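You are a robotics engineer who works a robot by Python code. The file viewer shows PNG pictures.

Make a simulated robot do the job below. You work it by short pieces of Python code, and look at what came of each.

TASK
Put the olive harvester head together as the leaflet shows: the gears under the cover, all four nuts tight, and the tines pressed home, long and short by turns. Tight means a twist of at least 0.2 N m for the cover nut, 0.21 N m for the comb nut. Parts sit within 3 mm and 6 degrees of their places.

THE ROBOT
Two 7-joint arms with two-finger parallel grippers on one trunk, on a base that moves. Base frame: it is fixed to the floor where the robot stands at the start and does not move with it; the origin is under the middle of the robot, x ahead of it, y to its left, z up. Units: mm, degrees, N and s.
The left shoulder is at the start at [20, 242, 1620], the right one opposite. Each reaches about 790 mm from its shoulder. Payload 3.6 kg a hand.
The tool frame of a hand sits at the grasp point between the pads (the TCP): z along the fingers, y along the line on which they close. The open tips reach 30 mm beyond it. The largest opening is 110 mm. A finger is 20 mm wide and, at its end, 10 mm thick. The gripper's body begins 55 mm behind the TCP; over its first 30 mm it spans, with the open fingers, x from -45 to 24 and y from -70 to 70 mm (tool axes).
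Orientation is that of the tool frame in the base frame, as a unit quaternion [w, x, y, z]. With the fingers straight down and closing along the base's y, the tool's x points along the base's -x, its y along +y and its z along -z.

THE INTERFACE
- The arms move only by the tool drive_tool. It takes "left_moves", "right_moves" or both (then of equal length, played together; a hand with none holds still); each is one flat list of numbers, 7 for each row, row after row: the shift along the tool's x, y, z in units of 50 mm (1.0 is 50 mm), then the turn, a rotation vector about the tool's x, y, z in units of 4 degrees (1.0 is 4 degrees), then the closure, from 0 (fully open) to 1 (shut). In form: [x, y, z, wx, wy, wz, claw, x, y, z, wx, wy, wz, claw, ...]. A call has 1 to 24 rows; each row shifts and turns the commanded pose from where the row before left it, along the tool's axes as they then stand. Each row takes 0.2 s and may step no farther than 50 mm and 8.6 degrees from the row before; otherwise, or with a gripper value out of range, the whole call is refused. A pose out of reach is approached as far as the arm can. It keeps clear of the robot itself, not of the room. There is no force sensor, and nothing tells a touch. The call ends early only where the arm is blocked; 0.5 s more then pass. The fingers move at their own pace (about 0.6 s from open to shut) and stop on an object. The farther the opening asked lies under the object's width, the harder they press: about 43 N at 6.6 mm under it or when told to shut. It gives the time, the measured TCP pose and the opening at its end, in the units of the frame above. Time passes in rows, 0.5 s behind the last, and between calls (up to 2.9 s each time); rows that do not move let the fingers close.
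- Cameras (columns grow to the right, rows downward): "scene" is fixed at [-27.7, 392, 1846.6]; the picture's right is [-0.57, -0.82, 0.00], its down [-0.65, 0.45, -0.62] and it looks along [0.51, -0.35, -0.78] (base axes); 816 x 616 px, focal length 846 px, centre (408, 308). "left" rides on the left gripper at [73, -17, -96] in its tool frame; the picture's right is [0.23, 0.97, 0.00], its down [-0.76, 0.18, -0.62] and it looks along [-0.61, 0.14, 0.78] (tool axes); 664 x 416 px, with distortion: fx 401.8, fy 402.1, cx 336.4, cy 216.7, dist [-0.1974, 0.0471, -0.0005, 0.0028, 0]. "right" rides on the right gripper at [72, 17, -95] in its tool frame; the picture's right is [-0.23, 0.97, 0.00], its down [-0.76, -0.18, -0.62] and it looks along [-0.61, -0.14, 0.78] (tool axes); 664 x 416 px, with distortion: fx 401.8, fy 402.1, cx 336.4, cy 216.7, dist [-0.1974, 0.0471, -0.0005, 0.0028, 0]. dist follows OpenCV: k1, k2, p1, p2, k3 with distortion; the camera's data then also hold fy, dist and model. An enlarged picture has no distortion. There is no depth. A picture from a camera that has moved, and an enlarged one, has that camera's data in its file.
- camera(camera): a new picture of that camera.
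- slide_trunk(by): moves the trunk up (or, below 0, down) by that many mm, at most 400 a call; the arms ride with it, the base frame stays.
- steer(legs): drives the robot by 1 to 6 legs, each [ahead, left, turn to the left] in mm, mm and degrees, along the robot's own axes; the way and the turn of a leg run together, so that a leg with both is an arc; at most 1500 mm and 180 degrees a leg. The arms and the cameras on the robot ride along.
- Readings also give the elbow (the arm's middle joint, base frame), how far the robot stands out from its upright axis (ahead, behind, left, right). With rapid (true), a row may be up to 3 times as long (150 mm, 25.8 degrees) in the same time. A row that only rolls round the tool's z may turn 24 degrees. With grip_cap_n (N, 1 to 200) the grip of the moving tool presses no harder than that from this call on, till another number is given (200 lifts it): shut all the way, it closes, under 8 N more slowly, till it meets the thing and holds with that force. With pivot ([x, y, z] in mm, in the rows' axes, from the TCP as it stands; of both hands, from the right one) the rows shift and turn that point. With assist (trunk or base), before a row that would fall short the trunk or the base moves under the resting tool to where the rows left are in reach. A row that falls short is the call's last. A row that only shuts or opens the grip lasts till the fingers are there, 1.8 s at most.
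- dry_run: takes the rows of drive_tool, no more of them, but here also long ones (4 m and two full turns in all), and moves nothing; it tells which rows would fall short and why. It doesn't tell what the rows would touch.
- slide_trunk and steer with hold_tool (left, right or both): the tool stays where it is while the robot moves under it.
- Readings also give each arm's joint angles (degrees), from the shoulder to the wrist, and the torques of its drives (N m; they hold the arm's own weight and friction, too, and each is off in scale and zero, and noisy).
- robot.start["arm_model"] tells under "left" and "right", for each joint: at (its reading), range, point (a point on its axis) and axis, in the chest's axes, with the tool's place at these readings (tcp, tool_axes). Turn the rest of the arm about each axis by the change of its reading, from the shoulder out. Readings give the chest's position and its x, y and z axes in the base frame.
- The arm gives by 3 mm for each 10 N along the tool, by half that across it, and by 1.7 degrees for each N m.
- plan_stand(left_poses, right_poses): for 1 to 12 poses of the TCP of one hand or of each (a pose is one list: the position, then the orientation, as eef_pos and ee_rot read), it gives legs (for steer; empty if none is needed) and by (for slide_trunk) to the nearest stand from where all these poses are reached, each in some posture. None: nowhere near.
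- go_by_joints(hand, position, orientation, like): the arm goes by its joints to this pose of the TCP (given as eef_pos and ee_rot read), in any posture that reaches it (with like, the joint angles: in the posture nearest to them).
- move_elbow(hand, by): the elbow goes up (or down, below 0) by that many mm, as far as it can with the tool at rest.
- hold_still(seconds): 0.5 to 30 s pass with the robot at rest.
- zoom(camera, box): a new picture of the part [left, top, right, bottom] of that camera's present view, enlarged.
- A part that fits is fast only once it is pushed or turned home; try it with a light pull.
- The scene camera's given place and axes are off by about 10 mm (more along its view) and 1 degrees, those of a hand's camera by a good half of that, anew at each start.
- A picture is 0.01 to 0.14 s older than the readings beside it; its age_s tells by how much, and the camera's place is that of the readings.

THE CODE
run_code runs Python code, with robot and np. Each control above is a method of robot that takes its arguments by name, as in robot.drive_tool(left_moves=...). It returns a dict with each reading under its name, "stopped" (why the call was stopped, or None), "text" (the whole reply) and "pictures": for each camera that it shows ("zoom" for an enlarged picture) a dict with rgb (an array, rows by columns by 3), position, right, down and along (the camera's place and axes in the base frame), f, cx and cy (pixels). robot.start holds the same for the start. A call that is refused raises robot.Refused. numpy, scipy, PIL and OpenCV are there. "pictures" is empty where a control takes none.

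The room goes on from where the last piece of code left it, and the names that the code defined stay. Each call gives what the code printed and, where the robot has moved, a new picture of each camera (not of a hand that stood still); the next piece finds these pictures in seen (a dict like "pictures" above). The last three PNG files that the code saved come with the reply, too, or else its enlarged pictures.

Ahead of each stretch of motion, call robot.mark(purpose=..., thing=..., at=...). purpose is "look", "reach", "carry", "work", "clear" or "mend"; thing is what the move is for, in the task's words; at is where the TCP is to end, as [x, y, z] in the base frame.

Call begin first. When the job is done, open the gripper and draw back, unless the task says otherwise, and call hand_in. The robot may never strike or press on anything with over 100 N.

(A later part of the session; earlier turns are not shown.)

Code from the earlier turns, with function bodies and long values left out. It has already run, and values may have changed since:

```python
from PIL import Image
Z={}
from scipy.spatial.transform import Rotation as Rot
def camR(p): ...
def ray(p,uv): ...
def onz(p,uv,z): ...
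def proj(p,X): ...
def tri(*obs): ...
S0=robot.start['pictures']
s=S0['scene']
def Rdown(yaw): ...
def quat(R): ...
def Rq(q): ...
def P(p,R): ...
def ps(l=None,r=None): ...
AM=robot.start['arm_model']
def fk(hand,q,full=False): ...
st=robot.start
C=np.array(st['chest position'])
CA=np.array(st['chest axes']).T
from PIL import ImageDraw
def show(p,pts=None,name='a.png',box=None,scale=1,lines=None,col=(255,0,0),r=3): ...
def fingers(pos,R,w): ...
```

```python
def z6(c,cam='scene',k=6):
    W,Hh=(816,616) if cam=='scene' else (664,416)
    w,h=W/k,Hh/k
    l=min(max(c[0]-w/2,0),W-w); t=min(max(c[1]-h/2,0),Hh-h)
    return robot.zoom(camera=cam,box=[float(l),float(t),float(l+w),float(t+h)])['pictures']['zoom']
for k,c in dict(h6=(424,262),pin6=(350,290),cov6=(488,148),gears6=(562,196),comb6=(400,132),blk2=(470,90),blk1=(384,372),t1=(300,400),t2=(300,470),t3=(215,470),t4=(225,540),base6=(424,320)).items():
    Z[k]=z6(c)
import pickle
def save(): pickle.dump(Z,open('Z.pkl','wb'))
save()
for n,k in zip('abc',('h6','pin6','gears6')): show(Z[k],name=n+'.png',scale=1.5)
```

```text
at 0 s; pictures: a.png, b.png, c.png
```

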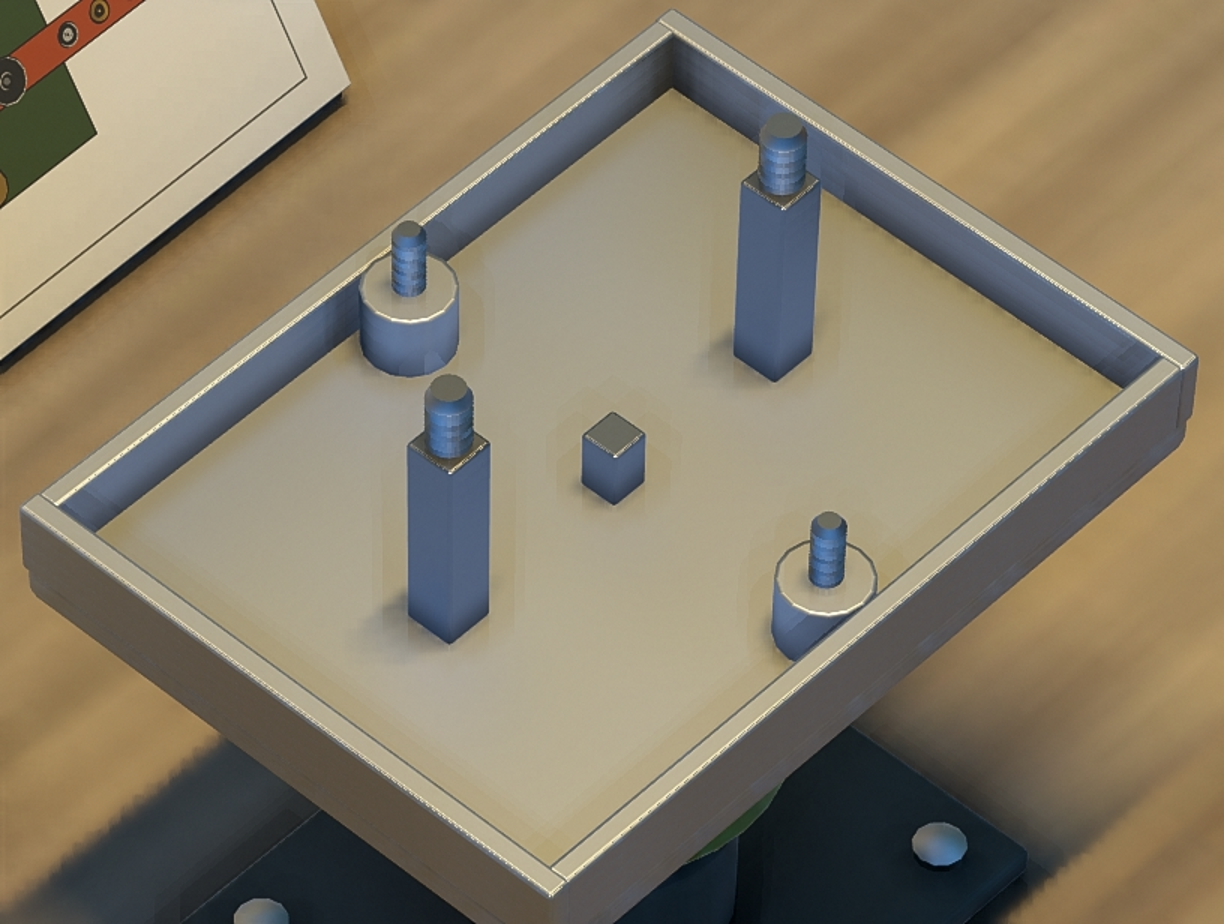

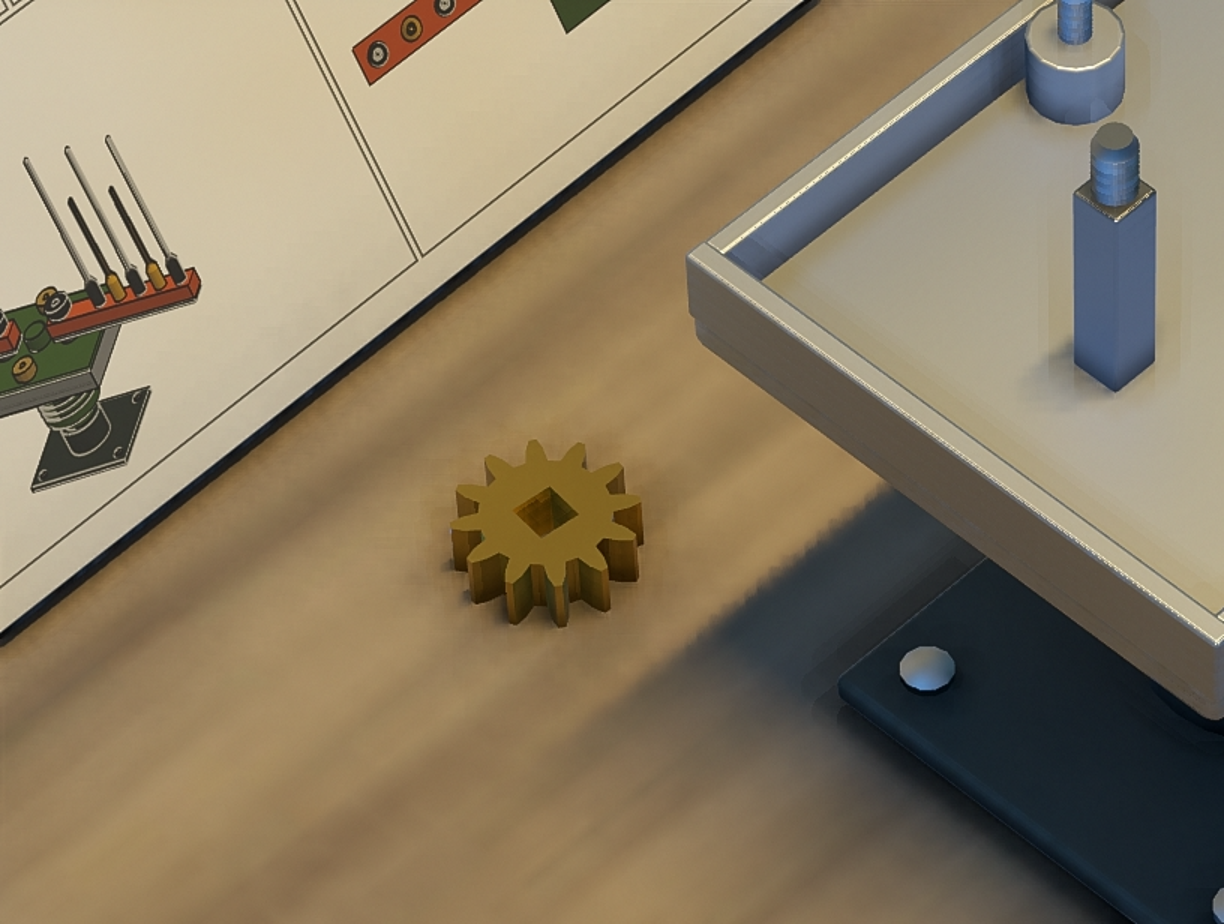

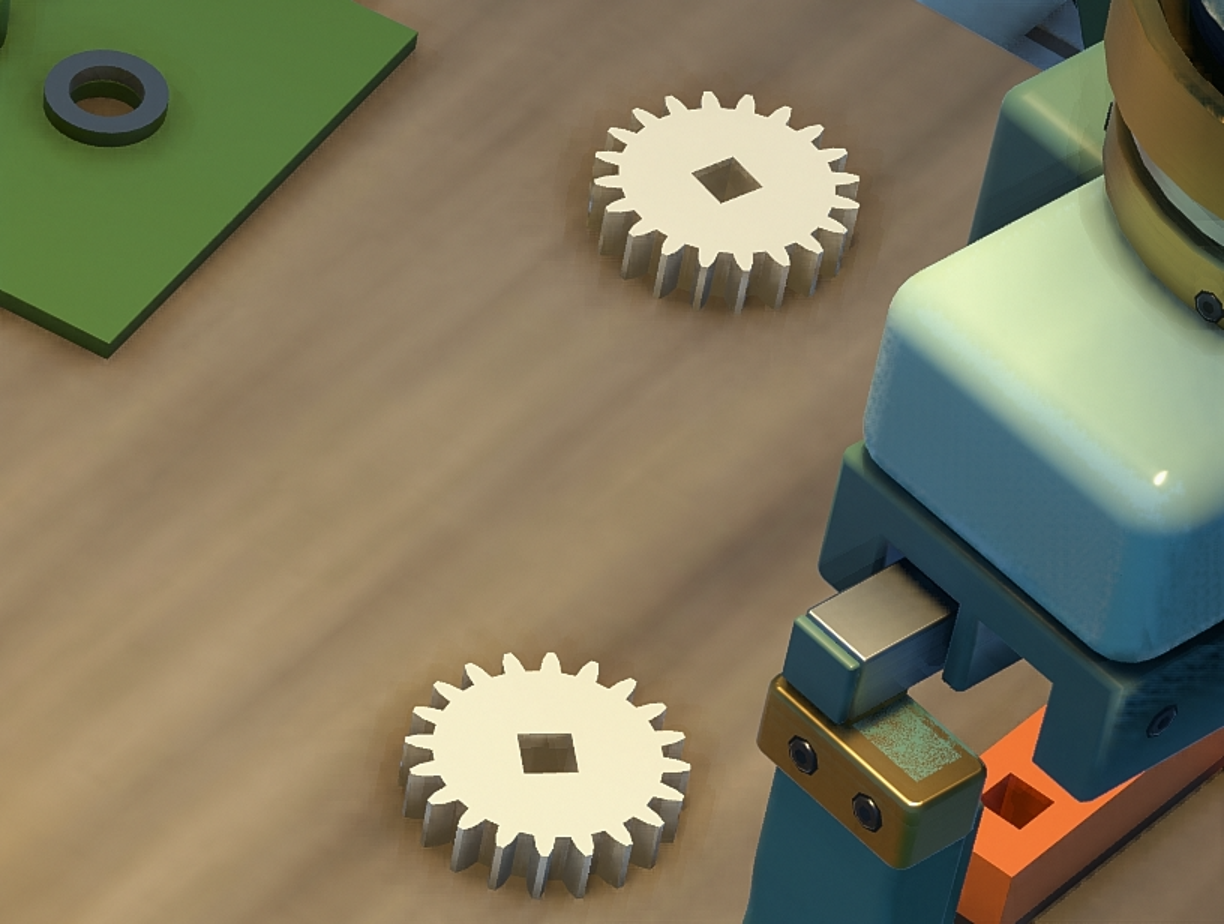

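```python
def U(xy,s=1.5,o=(0,0)): return (np.array(xy,float)+.5)/s-.5+np.array(o)
def height(p,base,uvtop):
    o,d=ray(p,uvtop); A=np.c_[d,[0,0,-1]]; t=np.linalg.lstsq(A,np.array(base)-o,rcond=None)[0]; return t[1]
def sq(p,cs,z,s=1.5):
    X=np.array([onz(p,U(c,s),z) for c in cs]); e=np.roll(X,-1,0)-X
    print(' centre',X.mean(0),'sides',np.linalg.norm(e,axis=1),'ang',np.degrees(np.arctan2(e[:,1],e[:,0]))%90); return X
p=Z['h6']
X=sq(p,[(613,411),(645,433),(615,457),(583,434)],893)
print('motor h',height(p,X[2],U((615,505)))); zf=893+height(p,X[2],U((615,505)))
for b,t,tt in (([(734,355),(775,382),(812,352)],(783,210),(783,128)),([(409,614),(450,644),(488,613)],(451,474),(449,388))):
    B=np.array([onz(p,U(c),zf) for c in b]); c=(B[0]+B[2])/2
    print('shaft',c,np.linalg.norm(np.diff(B,axis=0),axis=1),height(p,B[1],U(t)),height(p,c,U(tt)))
B=onz(p,U((672,88)),zf); hw=height(p,B,U((672,38))); print('wall',hw)
sq(p,[(672,9),(1197,358),(556,897),(21,509)],zf+hw)
sq(p,[(672,35),(1165,360),(555,868),(50,503)],zf+hw)
for b,t,l,r in (((409,287),(409,230),(391,260),(426,260)),((826,578),(829,521),(810,550),(846,550))):
    B=onz(p,U(b),zf+hw); print('stud',B,height(p,B,U(t)),np.linalg.norm(onz(p,U(l),zf+hw+7)-onz(p,U(r),zf+hw+7)))
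print('thread',np.linalg.norm(onz(p,U((425,410)),zf+60)-onz(p,U((473,410)),zf+60)),'boss',np.linalg.norm(onz(p,U((359,287)),zf+hw)-onz(p,U((458,287)),zf+hw)))
p=Z['pin6']; X=sq(p,[(550,486),(578,512),(543,538),(513,512)],777)
a=onz(p,U((452,525)),777);b=onz(p,U((641,499)),777);print(np.linalg.norm(a-b),height(p,onz(p,U((560,585)),777),U((561,627))))
p=Z['gears6']; X=sq(p,[(517,733),(573,733),(579,772),(522,773)],777);X=sq(p,[(733,156),(763,186),(721,204),(691,173)],777)
a=onz(p,U((405,739)),777);b=onz(p,U((691,768)),777);print(np.linalg.norm(a-b),height(p,onz(p,U((543,857)),777),U((538,897))))
for n,k in zip('abc',('cov6','comb6','t1')): show(Z[k],name=n+'.png',scale=1.5)
```

```text
centre [ 656.95 -111.    893.  ] sides [7.24 7.39 7.37 7.24] ang [12.37 11.83 11.23 10.77]
motor h -12.157757348388648
shaft [ 665.18 -150.38  880.84] [9.25 9.48] 42.543443260757314 55.270163880195916
shaft [648.73 -71.66 880.84] [9.44 9.23] 42.55377846577874 55.88327275103686
wall 12.449012463896176
 centre [ 656.89 -111.22  893.29] sides [120.07 158.96 120.4  160.07] ang [11.92 12.06 12.45 11.95]
 centre [ 657.09 -111.09  893.29] sides [112.14 150.7  113.71 151.14] ang [12.25 11.88 12.46 11.28]
stud [ 703.77 -101.46  893.29] 14.104737943891346 5.925673846610092
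stud [ 610.96 -121.19  893.29] 14.285552977939304 5.904839418293055
thread 7.650969878734794 boss 16.834708110765305
 centre [750.61 -16.49 777.  ] sides [8.12 8.57 8.34 8.85] ang [ 6.69 10.4   8.72  8.88]
34.49975161213319 -12.094933893812508
 centre [ 668.87 -400.52  777.  ] sides [10.86 10.4  11.04 10.67] ang [55.34 55.44 56.72 54.5 ]
 centre [ 772.14 -538.37  777.  ] sides [10.47 10.83 10.7  10.68] ang [84.34 85.65 83.58 84.46]
55.0603519843497 -11.113308684035424
at 0 s; pictures: a.png, b.png, c.png
```

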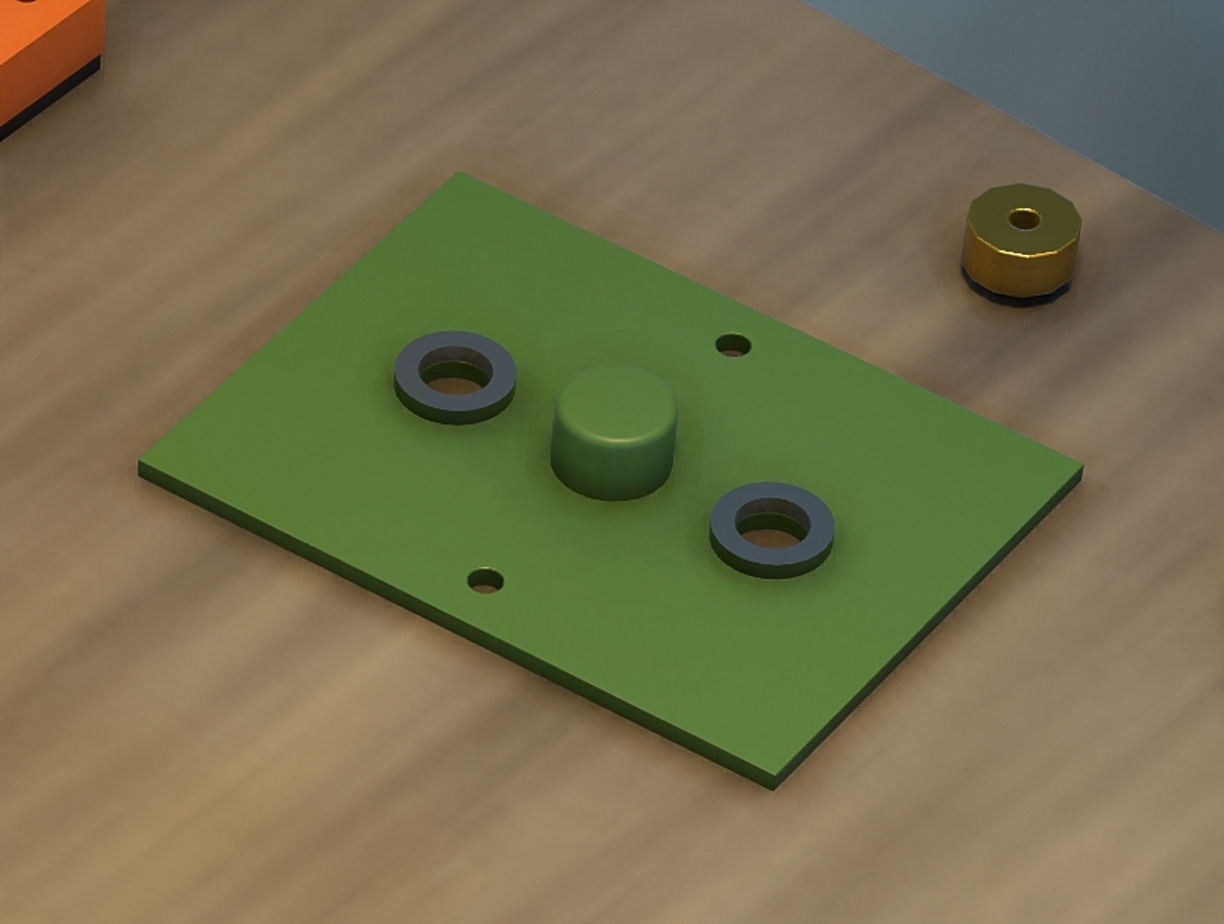

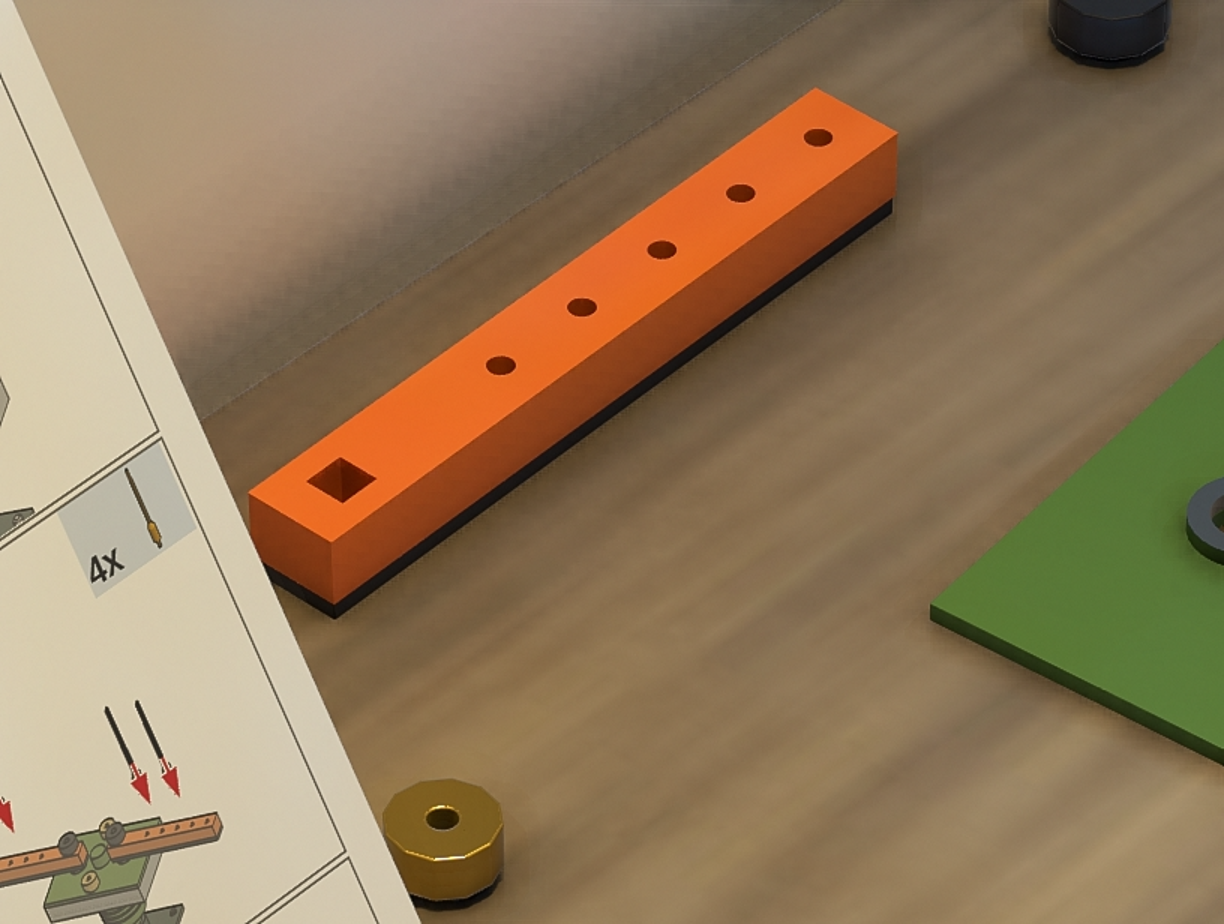

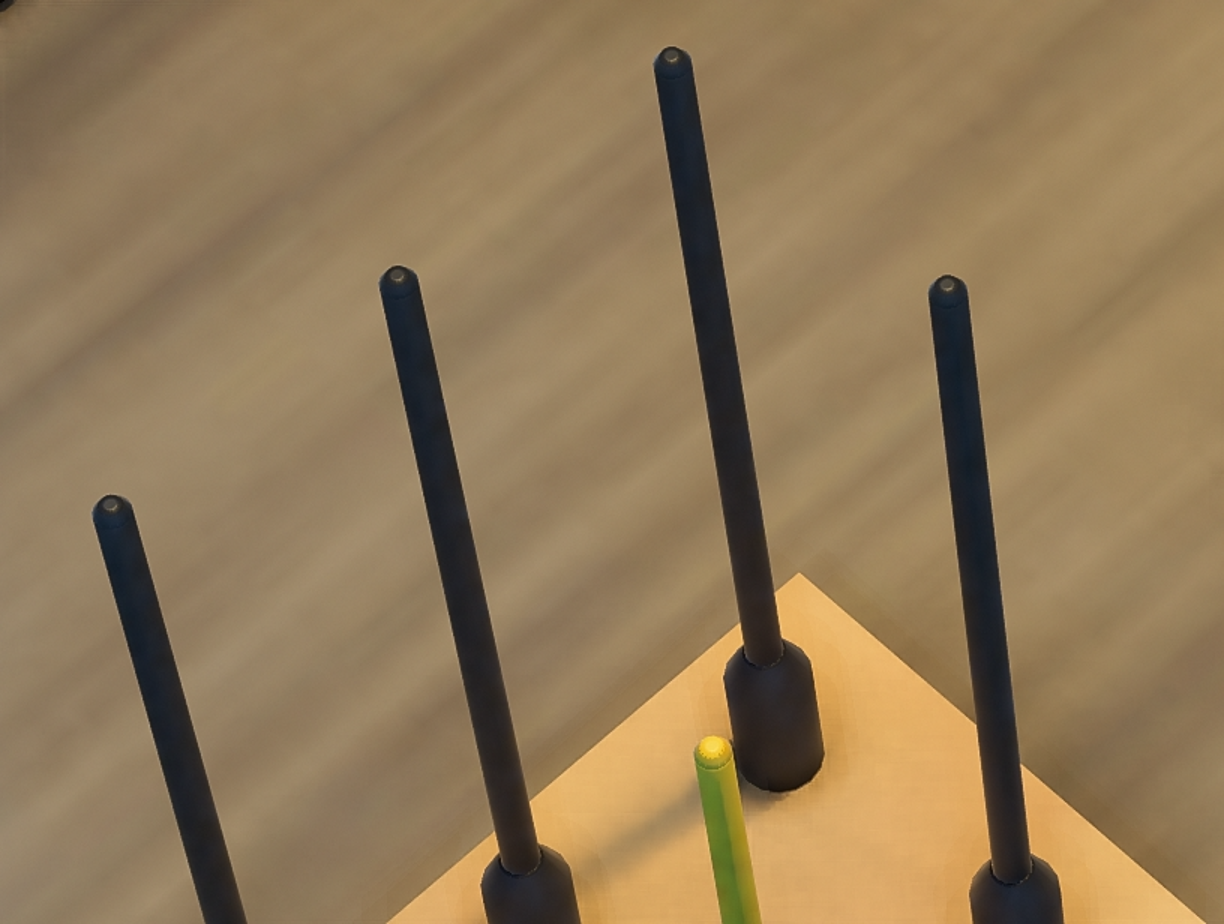

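```python
T=12.0
def tb(X):
    X=np.array(X,float); c,s=np.cos(np.radians(T)),np.sin(np.radians(T)); Y=X.copy(); Y[...,0]=c*X[...,0]+s*X[...,1]; Y[...,1]=-s*X[...,0]+c*X[...,1]; return Y
def bt(X):
    X=np.array(X,float); c,s=np.cos(np.radians(T)),np.sin(np.radians(T)); Y=X.copy(); Y[...,0]=c*X[...,0]-s*X[...,1]; Y[...,1]=s*X[...,0]+c*X[...,1]; return Y
def wid(p,a,b,z): return np.linalg.norm(onz(p,U(a),z)-onz(p,U(b),z))
p=Z['cov6']; X=sq(p,[(459,171),(1083,465),(774,777),(138,461)],769); print('thick',height(p,X[2],U((773,791))))
c=X.mean(0); print('knob h',height(p,c,U((617,403))),'dia',wid(p,(552,445),(677,445),778),'hole',wid(p,(467,579),(504,579),769),'ring',wid(p,(709,524),(835,524),773),wid(p,(735,521),(810,521),773))
print('holes',onz(p,U((485.5,579)),769),onz(p,U((733,344)),769),'rings',onz(p,U((455.5,370)),773),onz(p,U((772,522)),773))
n=onz(p,U((1024,219)),781);print('brass2',n,wid(p,(966,220),(1082,220),781),wid(p,(1008,219),(1041,219),781),height(p,onz(p,U((1030,255)),781),U((1026,295))),height(p,onz(p,U((1030,255)),781),U((1025,305))))
p=Z['comb6']; X=sq(p,[(249,492),(816,87),(898,133),(332,542)],786); print(tb(X),height(p,X[3],U((333,605))),height(p,X[3],U((334,619))))
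X=sq(p,[(341,457),(377,479),(342,503),(306,481)],786)
Hs=np.array([onz(p,U(c),786) for c in [(500.5,365.5),(581.5,307),(661.5,249.5),(740,193),(818,137.5)]]); print(np.linalg.norm(Hs-X.mean(0),axis=1),wid(p,(485,365),(516,365),786))
print('wall',tb(onz(p,U((205,415)),765)),tb(onz(p,U((840,0)),765)))
print('brass1',tb(onz(p,U((443,818)),781)),'black2',tb(onz(Z['cover'],(168,81),781)),'post',tb(onz(Z['cover'],(149,42),765)))
print('leaf',tb(onz(Z['h6'],U((345,100)),765)),tb(onz(s,(208,365),765)),tb(onz(s,(132,301),765)))
for z in (950,1000,1050): print(tb(onz(s,(325,60),z)),tb(onz(s,(104,194),z)))
p=Z['t1']; B=onz(p,U((780,752)),785); print('tine',B,height(p,B,U((672,56))),height(p,B,U((762,650))),wid(p,(736,752),(824,750),785),wid(p,(745,640),(780,640),815))
for n,k in zip('abc',('t2','t4','blk2')): show(Z[k],name=n+'.png',scale=1.5)
```

```text
centre [ 907.56 -439.89  769.  ] sides [160.51 119.92 160.53 120.1 ] ang [18.17 18.19 18.23 18.18]
thick -3.8706153394798015
knob h 16.41542243546328 dia 26.35940551739151 hole 7.74106188652002 ring 26.438796421353196 15.743107529049148
holes [ 893.68 -395.9   769.  ] [ 922.86 -485.26  769.  ] rings [ 946.45 -427.91  773.  ] [ 870.13 -453.2   773.  ]
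brass2 [ 908.72 -552.97  781.  ] 25.084038304914493 7.136875222339512 -10.89175148724262 -13.632309575038846
 centre [1070.71 -340.17  786.  ] sides [183.44  24.3  183.18  24.12] ang [13.83 13.13 13.78 13.75]
[[ 985.76 -463.37  786.  ]
 [ 991.63 -646.72  786.  ]
 [ 967.33 -647.2   786.  ]
 [ 961.65 -464.11  786.  ]] -17.224506459621633 -21.10023441564887
 centre [1052.67 -266.53  786.  ] sides [10.6  10.57 10.56 10.6 ] ang [13.05 12.35 13.2  12.52]
[ 50.08  76.2  102.3  128.32 154.37] 6.671219137611854
wall [1029.37 -491.62  765.  ] [1027.91 -694.57  765.  ]
brass1 [ 889.06 -423.34  781.  ] black2 [ 973.67 -726.28  781.  ] post [1014.02 -759.5   765.  ]
leaf [ 793.48 -358.57  765.  ] [789.85  60.86 765.  ] [981.38  66.78 765.  ]
[1029.58 -431.37  950.  ] [1026.81   28.76  950.  ]
[ 975.2  -385.61 1000.  ] [ 972.58   48.86 1000.  ]
[ 920.82 -339.85 1050.  ] [ 918.35   68.96 1050.  ]
tine [549.53 148.65 785.  ] 191.8165754720977 31.549254899319074 13.99775384161306 5.47393045162695
at 0 s; pictures: a.png, b.png, c.png
```

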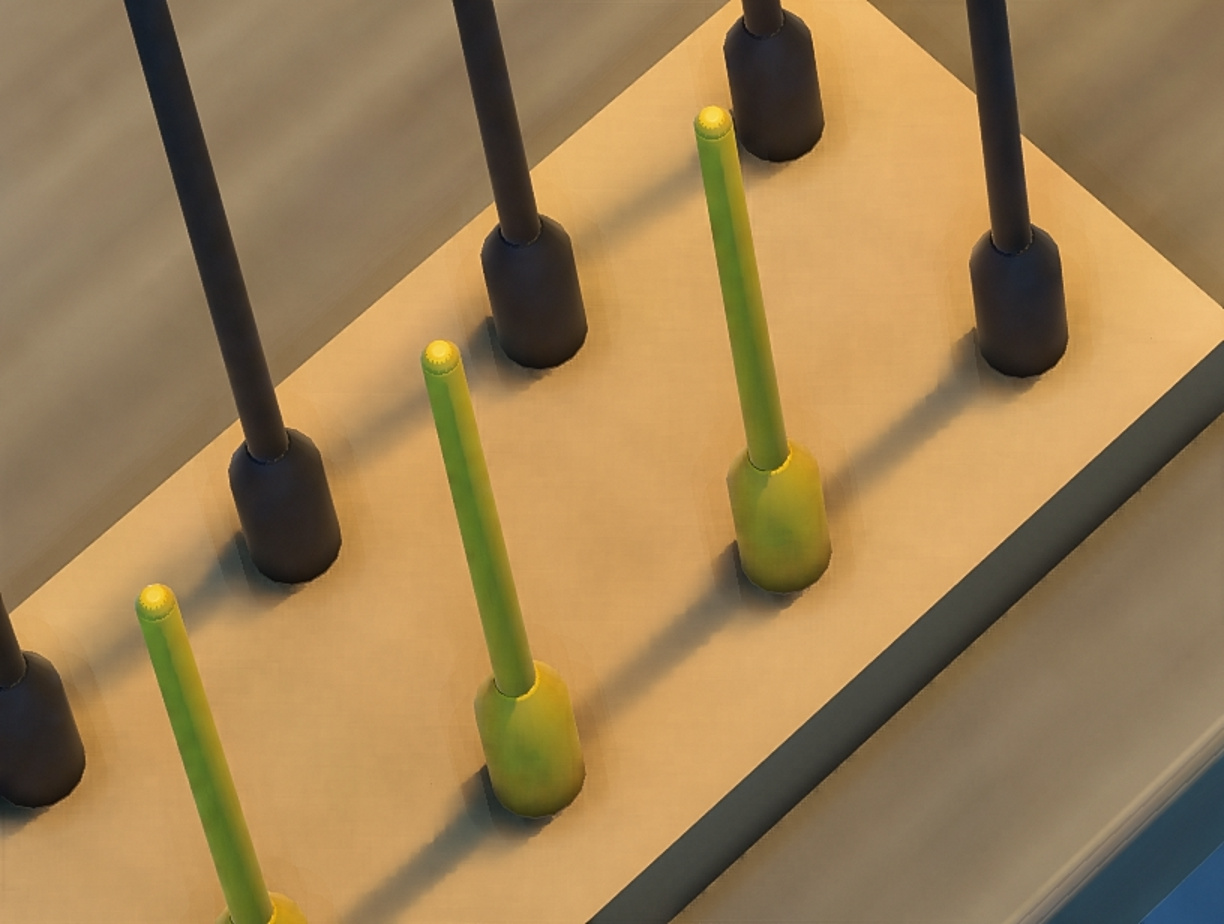

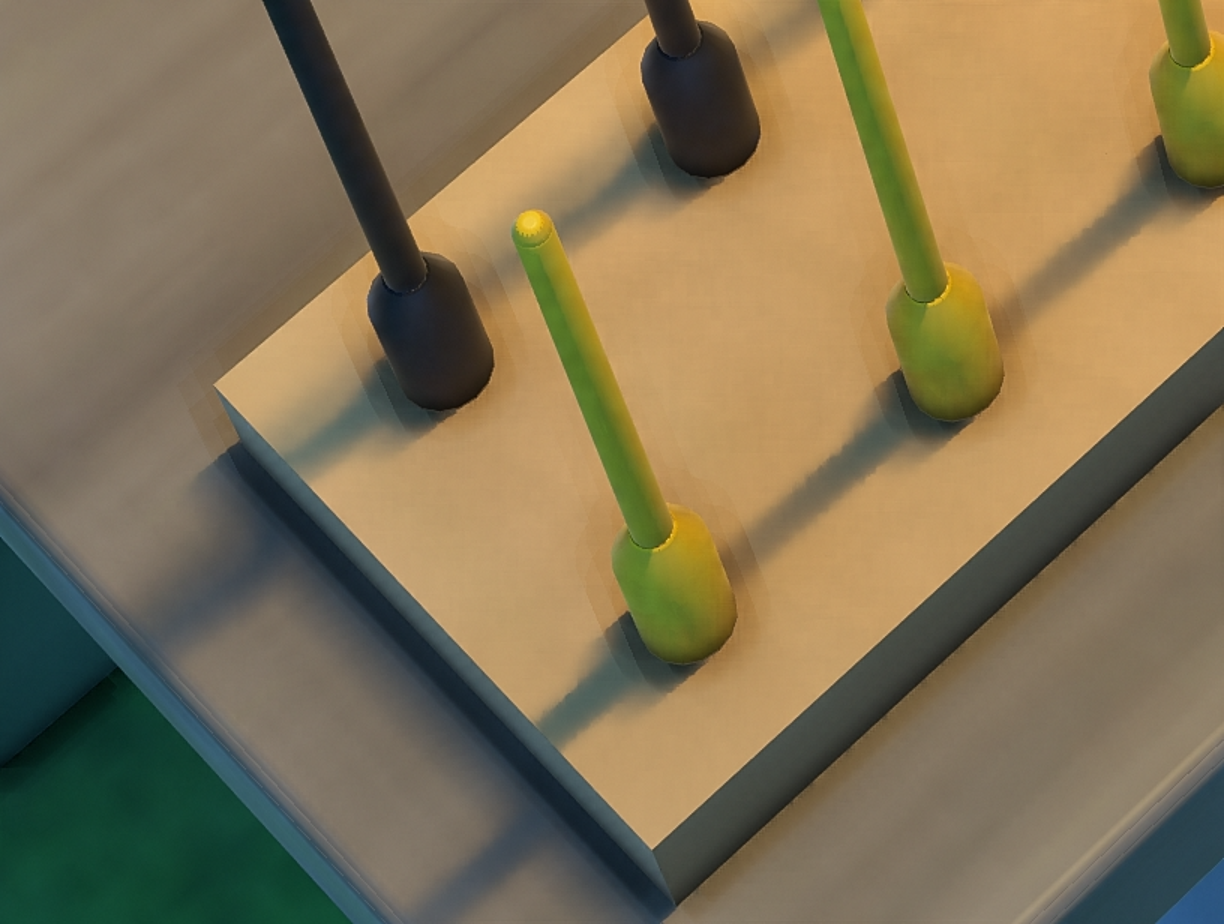

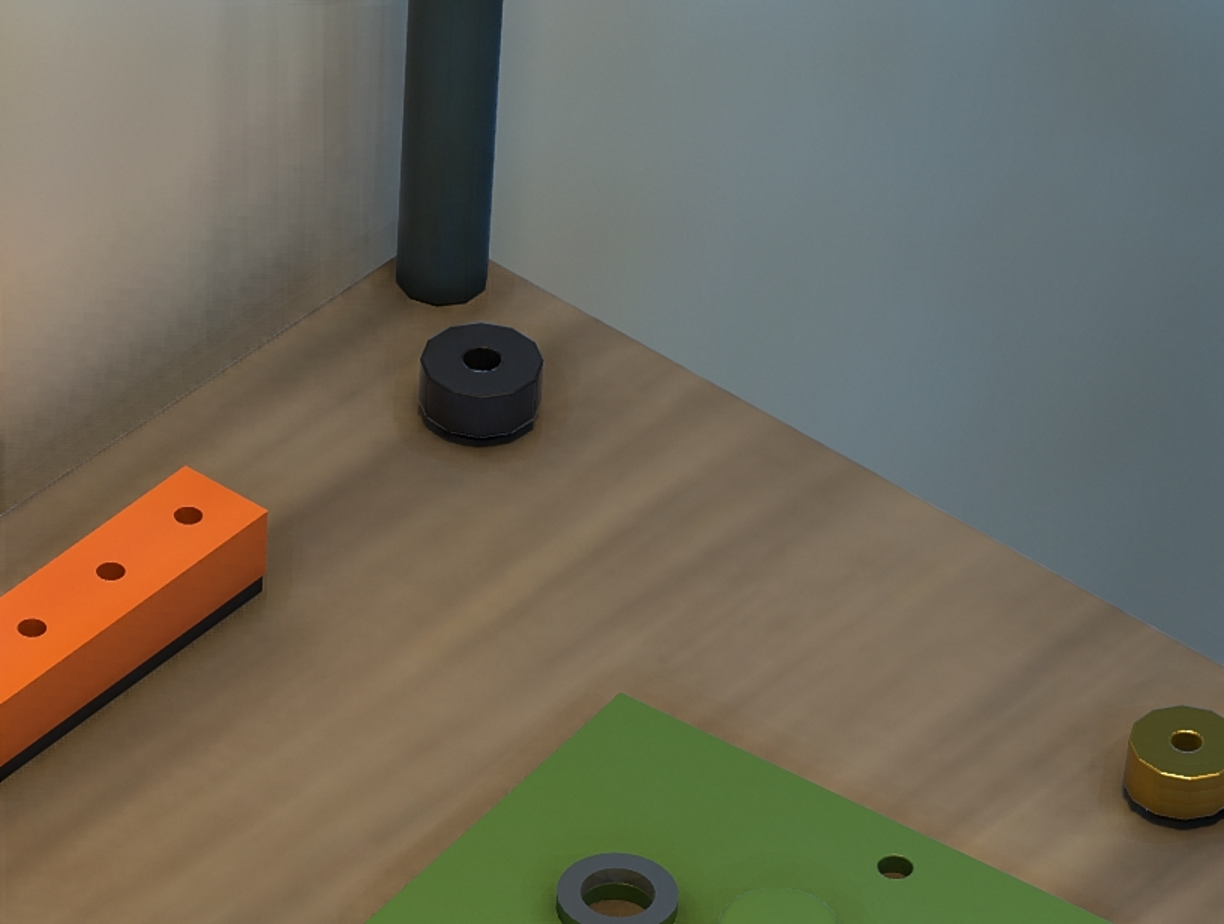

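```python
print('wall/floor',[tb(onz(S0['left'],uv,0)) for uv in ((300,136),(450,141),(620,152))],[tb(onz(s,uv,0)) for uv in ((52,611),(128,547))])
print('back-left leg foot',tb(onz(S0['left'],(273,113),0)),'table left edge',tb(onz(S0['left'],(248,250),765)),tb(onz(S0['left'],(217,5),765)))
print('front right leg foot',tb(onz(S0['right'],(231,75),0)),'front edge',[tb(onz(S0['right'],uv,765)) for uv in ((110,218),(330,120),(550,22))])
for z in (1200,1300,1400): print('shelf',tb(onz(s,(0,38),z)),tb(onz(s,(75,0),z)))
p=Z['t2']
for b,t in (((782,555),(713,117)),((536,778),(440,353))):
    B=onz(p,U(b),785); print(tb(B),height(p,B,U(t)))
for b in ((1023,340),(781,122),(542,330),(295,545)): print(tb(onz(p,U(b),785)))
p=Z['t4']
for b,t in (((688,622),(531,222)),):
    B=onz(p,U(b),785); print(tb(B),height(p,B,U(t)))
for b in ((957,380),(446,371),(712,140)): print(tb(onz(p,U(b),785)))
print('rack h',height(p,onz(p,U((652,850)),785),U((675,905))))
Z['a']=robot.zoom(camera='scene',box=[0,0,300,226])['pictures']['zoom']
Z['b']=robot.zoom(camera='right',box=[0,0,330,400])['pictures']['zoom']
```

```text
wall/floor [array([1034.43,  330.77,   -0.  ]), array([1038.26,  888.43,    0.  ]), array([1042.54, 1623.82,    0.  ])] [array([1043.85,  465.52,    0.  ]), array([1044.88,  267.59,    0.  ])]
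back-left leg foot [944.35 236.35   0.  ] table left edge [904.68 294.66 765.  ] [459.81 295.49 765.  ]
front right leg foot [ 497.64 -716.77    0.  ] front edge [array([ 456.29, -740.74,  765.  ]), array([ 460.4 , -328.52,  765.  ]), array([445.28, -27.91, 765.  ])]
shelf [1100.63   55.59 1200.  ] [1106.19  -61.19 1200.  ]
shelf [ 938.83  107.18 1300.  ] [ 943.53    8.46 1300.  ]
shelf [ 777.02  158.78 1400.  ] [ 780.86   78.12 1400.  ]
[512.61  82.62 785.  ] 132.0183436576411
[512.49 133.05 785.  ] 131.79132234863562
[512.3   31.65 785.  ]
[568.31  31.04 785.  ]
[568.22  82.01 785.  ]
[568.12 132.69 785.  ]
[512.25 233.96 785.  ] 132.8547266151008
[512.15 183.27 785.  ]
[567.93 233.99 785.  ]
[567.97 183.63 785.  ]
rack h -21.275449774844777
at 0 s; pictures: 066_zoom.png, 067_zoom.png
```

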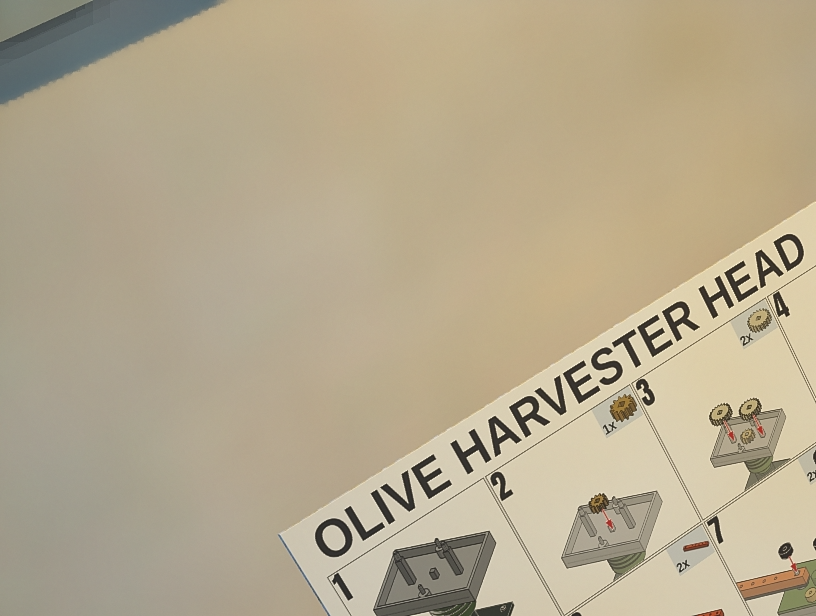

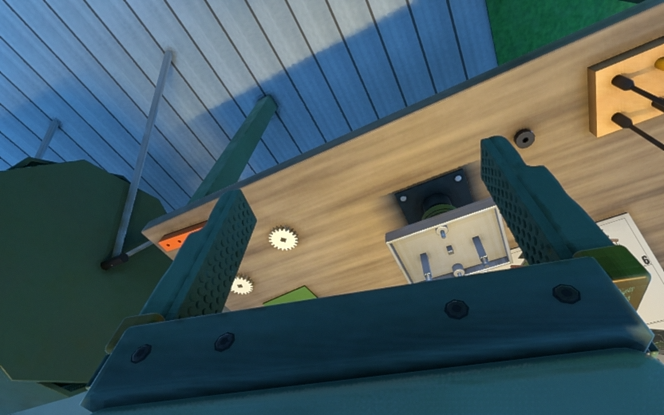

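```python
print('tarp leg',tb(onz(S0['right'],(131,33),0)))
last=dict(robot.start)
def upd(o):
    for k,v in o.items():
        if k not in('pictures',): last[k]=v
    return o
def rep(o,keys=('stopped','t','left_eef_pos','left_ee_rot','right_eef_pos','right_ee_rot','left_joint angles','right_joint angles','left_elbow','right_elbow','chest position','chest axes','stands out','robot x, y, heading','trunk travel left (down, up)')):
    for k in keys:
        if k in o: print(k,o[k])
robot.mark(purpose='reach',thing='small gear',at=[751,-17,797])
o=upd(robot.slide_trunk(by=-140)); rep(o)
o=upd(robot.slide_trunk(by=-270,hold_tool='both')); print(o['text'])
```

```text
tarp leg [ 221.04 -934.13    0.  ]
stopped None
t 2.3
left_eef_pos [346.4, 545.9, 1101.1]
left_ee_rot [-0.008, -0.001, 1.0, -0.006]
right_eef_pos [367.4, -180.4, 1023.1]
right_ee_rot [0.005, -0.003, 1.0, -0.003]
left_joint angles [19.5, 67.4, -31.0, 73.6, 100.5, -91.1, 22.5]
right_joint angles [8.5, -6.4, -8.8, 93.3, 39.4, -128.4, 53.9]
left_elbow [88.5, 524.0, 1361.9]
right_elbow [94.5, -203.9, 1176.6]
chest position [-12.4, -26.6, 1480.9]
chest axes [[1.0, -0.0001, 0.0027], [0.0, 0.9998, 0.0182], [-0.0027, -0.0182, 0.9998]]
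stands out [425.0, 271.0, 617.0, 329.0]
robot x, y, heading [-0.3, 2.8, -0.1]
trunk travel left (down, up) [-593.0, 170.0]
t: 2.8
left_eef_pos: [346.6, 546.0, 1100.7]
left_ee_rot: [-0.008, -0.001, 1.0, -0.006]
left_grip_width: 109.9
left_joint angles: [19.5, 67.4, -31.0, 73.5, 100.5, -91.1, 22.5]
left_joint torques: [6.4, 9.92, 7.68, 1.06, 0.06, -0.23, -0.09]
left_elbow: [88.5, 524.0, 1361.9]
right_eef_pos: [367.5, -180.4, 1022.7]
right_ee_rot: [0.004, -0.003, 1.0, -0.003]
right_grip_width: 109.8
right_joint angles: [8.5, -6.3, -8.8, 93.2, 39.4, -128.3, 53.9]
right_joint torques: [9.33, -3.88, -1.23, 6.16, -0.1, -0.02, -0.04]
right_elbow: [94.5, -203.9, 1176.6]
right hand out of reach, approached as far as the arm can: row 1
trunk travel left (down, up): [-591.0, 172.0]
robot x, y, heading: [-0.3, 2.8, -0.1]
stands out: [425.0, 271.0, 617.0, 329.0]
chest position: [-12.2, -26.5, 1480.8]
chest axes: [[1.0, 0.0, 0.0026], [0.0, 0.9998, 0.0181], [-0.0026, -0.0181, 0.9998]]
at 3 s; pictures: scene, right, left
```

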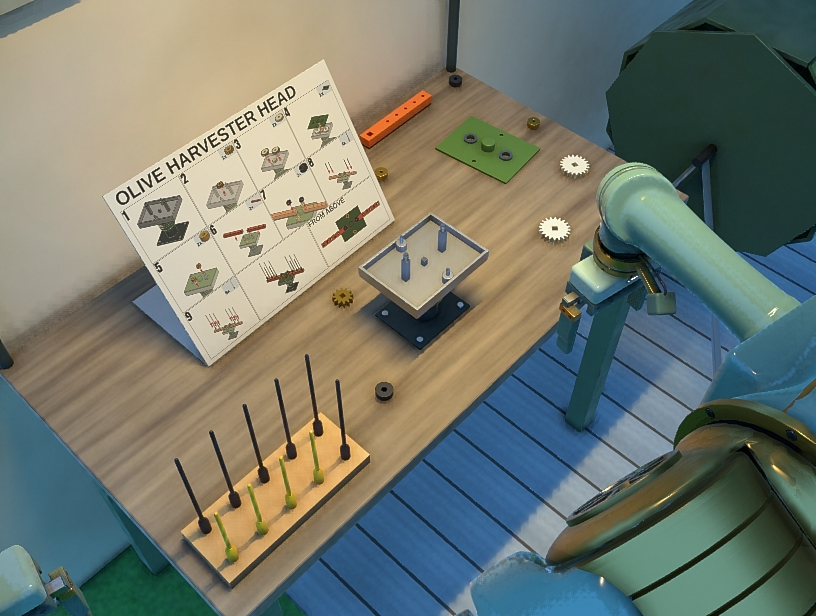

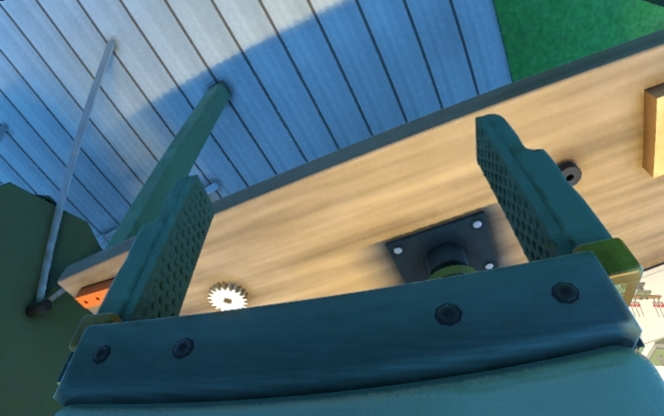

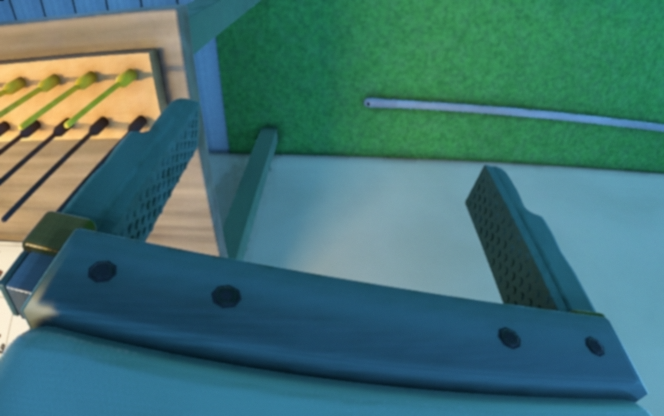

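```python
Z['s1']=seen['scene'];Z['r1']=seen['right'];Z['l1']=seen['left']
for dz in (50,100,150,200,270):
    print(dz,robot.dry_run(right_moves=[0,0,-dz/50,0,0,0,0])['text'].split('\n')[0], '|', robot.dry_run(left_moves=[0,0,-dz/50,0,0,0,0])['text'].split('\n')[0])
for m in ([-1.5,-1.5,-5.4],[-1,-3,-5.4],[-2,0,-5.4]):
    print(m,robot.dry_run(right_moves=m+[0,0,0,0])['text'].split('\n')[0])
def chest(o=None):
    o=o or last; return np.array(o['chest position']),np.array(o['chest axes']).T
for h in ('left','right'):
    C,CA=chest(); X,Rt=fk(h,last[h+'_joint angles']); print(C+CA@X-last[h+'_eef_pos'],np.degrees(Rot.from_matrix(CA@Rt@Rq(last[h+'_ee_rot']).T).as_rotvec()))
    C,CA=chest(st); X,Rt=fk(h,st[h+'_joint angles']); print(C+CA@X-st[h+'_eef_pos'],np.degrees(Rot.from_matrix(CA@Rt@Rq(st[h+'_ee_rot']).T).as_rotvec()))
```

```text
50 every row is in reach | every row is in reach
100 every row is in reach | every row is in reach
150 every row is in reach | every row is in reach
200 every row is in reach | every row is in reach
270 every row is in reach | every row is in reach
[-1.5, -1.5, -5.4] every row is in reach
[-1, -3, -5.4] every row is in reach
[-2, 0, -5.4] every row is in reach
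[ 12.17  23.48 -14.95] [-1.02  0.73  0.09]
[ 12.98  22.64 -16.85] [-1.12  0.75  0.04]
[12.87 20.89 -4.03] [-1.11  0.53 -0.07]
[12.06 19.59 -4.22] [-1.18  0.7   0.03]
at 3 s; pictures: scene
```

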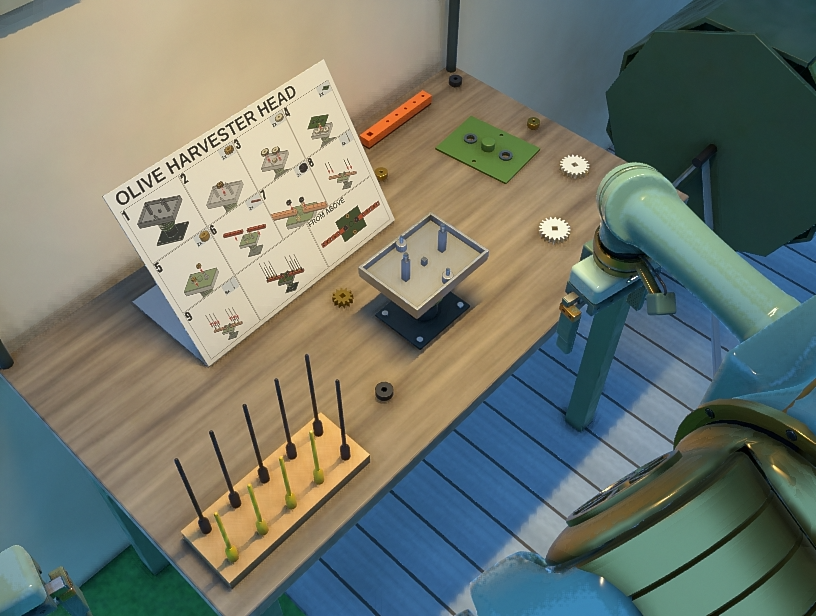

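```python
from scipy.spatial.transform import Slerp
C0,CA0=chest(st)
def fkb(hand,q,C=None,CA=None,full=False):
    if C is None: C,CA=chest()
    X,Rt,pts,axs=fk(hand,q,True)
    f=lambda Y:(np.array(Y)@CA0.T+C0-[0,0,1620.9])@CA.T+C
    return (f(X),CA@CA0@Rt,f(pts),axs@(CA@CA0).T) if full else (f(X),CA@CA0@Rt)
for h in ('left','right'): print(fkb(h,last[h+'_joint angles'])[0]-last[h+'_eef_pos'])
def pose(h='right'): return np.array(last[h+'_eef_pos'],float),Rq(last[h+'_ee_rot'])
CL={'left':0.,'right':0.}
def claw(w): return float(np.clip(1-w/110,0,1))
def plan(p0,R0,c0,wps,v=42,w=7.5,acc=16,rad=40,vend=None):
    # wps: list of (pos,R or None,claw or None); rounded corners, eased speed
    Ps=[np.array(p0,float)];Rs=[R0];Cs=[c0]
    for p,R,c in wps:
        Ps.append(np.array(p,float));Rs.append(Rs[-1] if R is None else R);Cs.append(Cs[-1] if c is None else c)
    n=len(Ps)-1; ang=[np.degrees(Rot.from_matrix(Rs[i].T@Rs[i+1]).magnitude()) for i in range(n)]
    L=[max(np.linalg.norm(Ps[i+1]-Ps[i]),ang[i]*v/w,1e-3) for i in range(n)]; S=np.r_[0,np.cumsum(L)]
    sl=Slerp(S,Rot.from_matrix(Rs)); Pa=np.array(Ps)
    lin=lambda s:np.array([np.interp(s,S,Pa[:,k]) for k in range(3)])
    def pos(s):
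        for i in range(1,n):
            r=min(rad,L[i-1]*.5,L[i]*.5)
            if abs(s-S[i])<r:
                t=(s-S[i]+r)/(2*r); return (1-t)**2*lin(S[i]-r)+2*t*(1-t)*Pa[i]+t*t*lin(S[i]+r)
        return lin(s)
    ad=acc if vend is None else vend
    for N in range(1,400):
        k=np.arange(N); st_=np.minimum(np.minimum(v,acc*(k+.7)),ad*(N-k-.4))
        if st_.sum()>=S[-1]: break
    ss=np.minimum(np.cumsum(st_)*S[-1]/st_.sum(),S[-1])
    return [(pos(s_),sl(s_).as_matrix(),float(np.interp(s_,S,Cs))) for s_ in ss]
def torows(p0,R0,seq):
    rows=[];p,R=np.array(p0,float),R0
    for q,Q,c in seq:
        rows.append([float(x) for x in list(R.T@(q-p)/50)+list(np.degrees(Rot.from_matrix(R.T@Q).as_rotvec())/4)]+[float(np.clip(c,0,1))]); p,R=q,Q
    return rows
def send(h,rows,**kw):
    o=None
    for i in range(0,len(rows),24):
        o=upd(robot.drive_tool(**{h+'_moves':sum(rows[i:i+24],[])},**kw)); CL[h]=rows[min(i+23,len(rows)-1)][6]
        odd=[l for l in o['text'].split('\n') if any(k in l for k in('reach','short','block','stop','back'))]
        if o['stopped'] or odd: print('!!',o['stopped'],odd); o['bad']=True; break
    return o
def ypr(R):  # yaw of a downward tool, and tilt of its z in table axes
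    z=tb(R[:,2]); y=R[:,1]; return np.array([np.degrees(np.arctan2(-y[0],y[1])),np.degrees(np.arcsin(z[0])),np.degrees(np.arcsin(z[1]))])
def stat(h='right'):
    p,R=pose(h); print(h,'t',last['t'],'pos',p,'uvz',tb(p),'yaw,tilt',ypr(R),'w',last[h+'_grip_width'],'\n  q',last[h+'_joint angles'],'tau',last[h+'_joint torques'])
def go(h,wps,dry=False,cap=None,tail=None,**kw):
    p0,R0=pose(h); seq=plan(p0,R0,CL[h],wps,**kw); rows=torows(p0,R0,seq)+(tail or [])
    if dry:
        if len(rows)>24:
            idx=np.unique(np.round(np.linspace(0,len(seq)-1,24)).astype(int)); rows=torows(p0,R0,[seq[i] for i in idx])
        t=robot.dry_run(**{h+'_moves':sum(rows,[])})['text'].split('\n')[0]; print(len(seq),'rows:',t); return 'every row' in t
    o=send(h,rows,**({'grip_cap_n':cap} if cap else {})); stat(h); return o
W=[([365,-165,1290],Rdown(-25),claw(60))]
if go('right',W,dry=True):
    robot.mark(purpose='reach',thing='small gear',at=[751,-17,797])
    go('right',W)
    o=upd(robot.slide_trunk(by=-260)); print(o['text'])
```

```text
[ 0.05  0.7  -1.18]
[ 1.32 -0.54 -3.22]
9 rows: every row is in reach
right t 7.2 pos [ 367.3 -162.8 1287.1] uvz [ 325.43 -235.61 1287.1 ] yaw,tilt [-24.96   0.02  -0.51] w 60.4 
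  q [73.3, 35.1, -70.1, 114.5, 131.3, -134.7, 150.9] tau [14.3, -0.91, 6.41, 0.9, -0.15, 0.01, -0.01]
t: 11.0
left_eef_pos: [345.2, 546.3, 842.8]
left_ee_rot: [-0.009, -0.001, 1.0, -0.007]
left_grip_width: 109.9
left_joint angles: [17.0, 78.5, -34.9, 84.5, 104.3, -78.5, 22.8]
left_joint torques: [4.93, 10.77, 7.49, 0.56, 0.11, -0.25, -0.09]
left_elbow: [99.7, 543.0, 1142.1]
right_eef_pos: [367.1, -162.9, 1027.7]
right_ee_rot: [0.0, 0.216, 0.976, -0.001]
right_grip_width: 60.4
right_joint angles: [106.3, 40.0, -100.7, 124.3, 124.7, -100.3, 139.3]
right_joint torques: [12.78, -2.36, 6.26, -1.18, -0.18, -0.01, -0.07]
right_elbow: [318.1, -421.0, 1254.2]
trunk travel left (down, up): [-331.0, 432.0]
robot x, y, heading: [-0.3, 2.8, -0.1]
stands out: [424.0, 271.0, 617.0, 508.0]
chest position: [31.5, -21.5, 1222.0]
chest axes: [[0.9939, 0.002, -0.1098], [0.0, 0.9998, 0.0181], [0.1099, -0.018, 0.9938]]
at 11 s; pictures: scene, right, left
```

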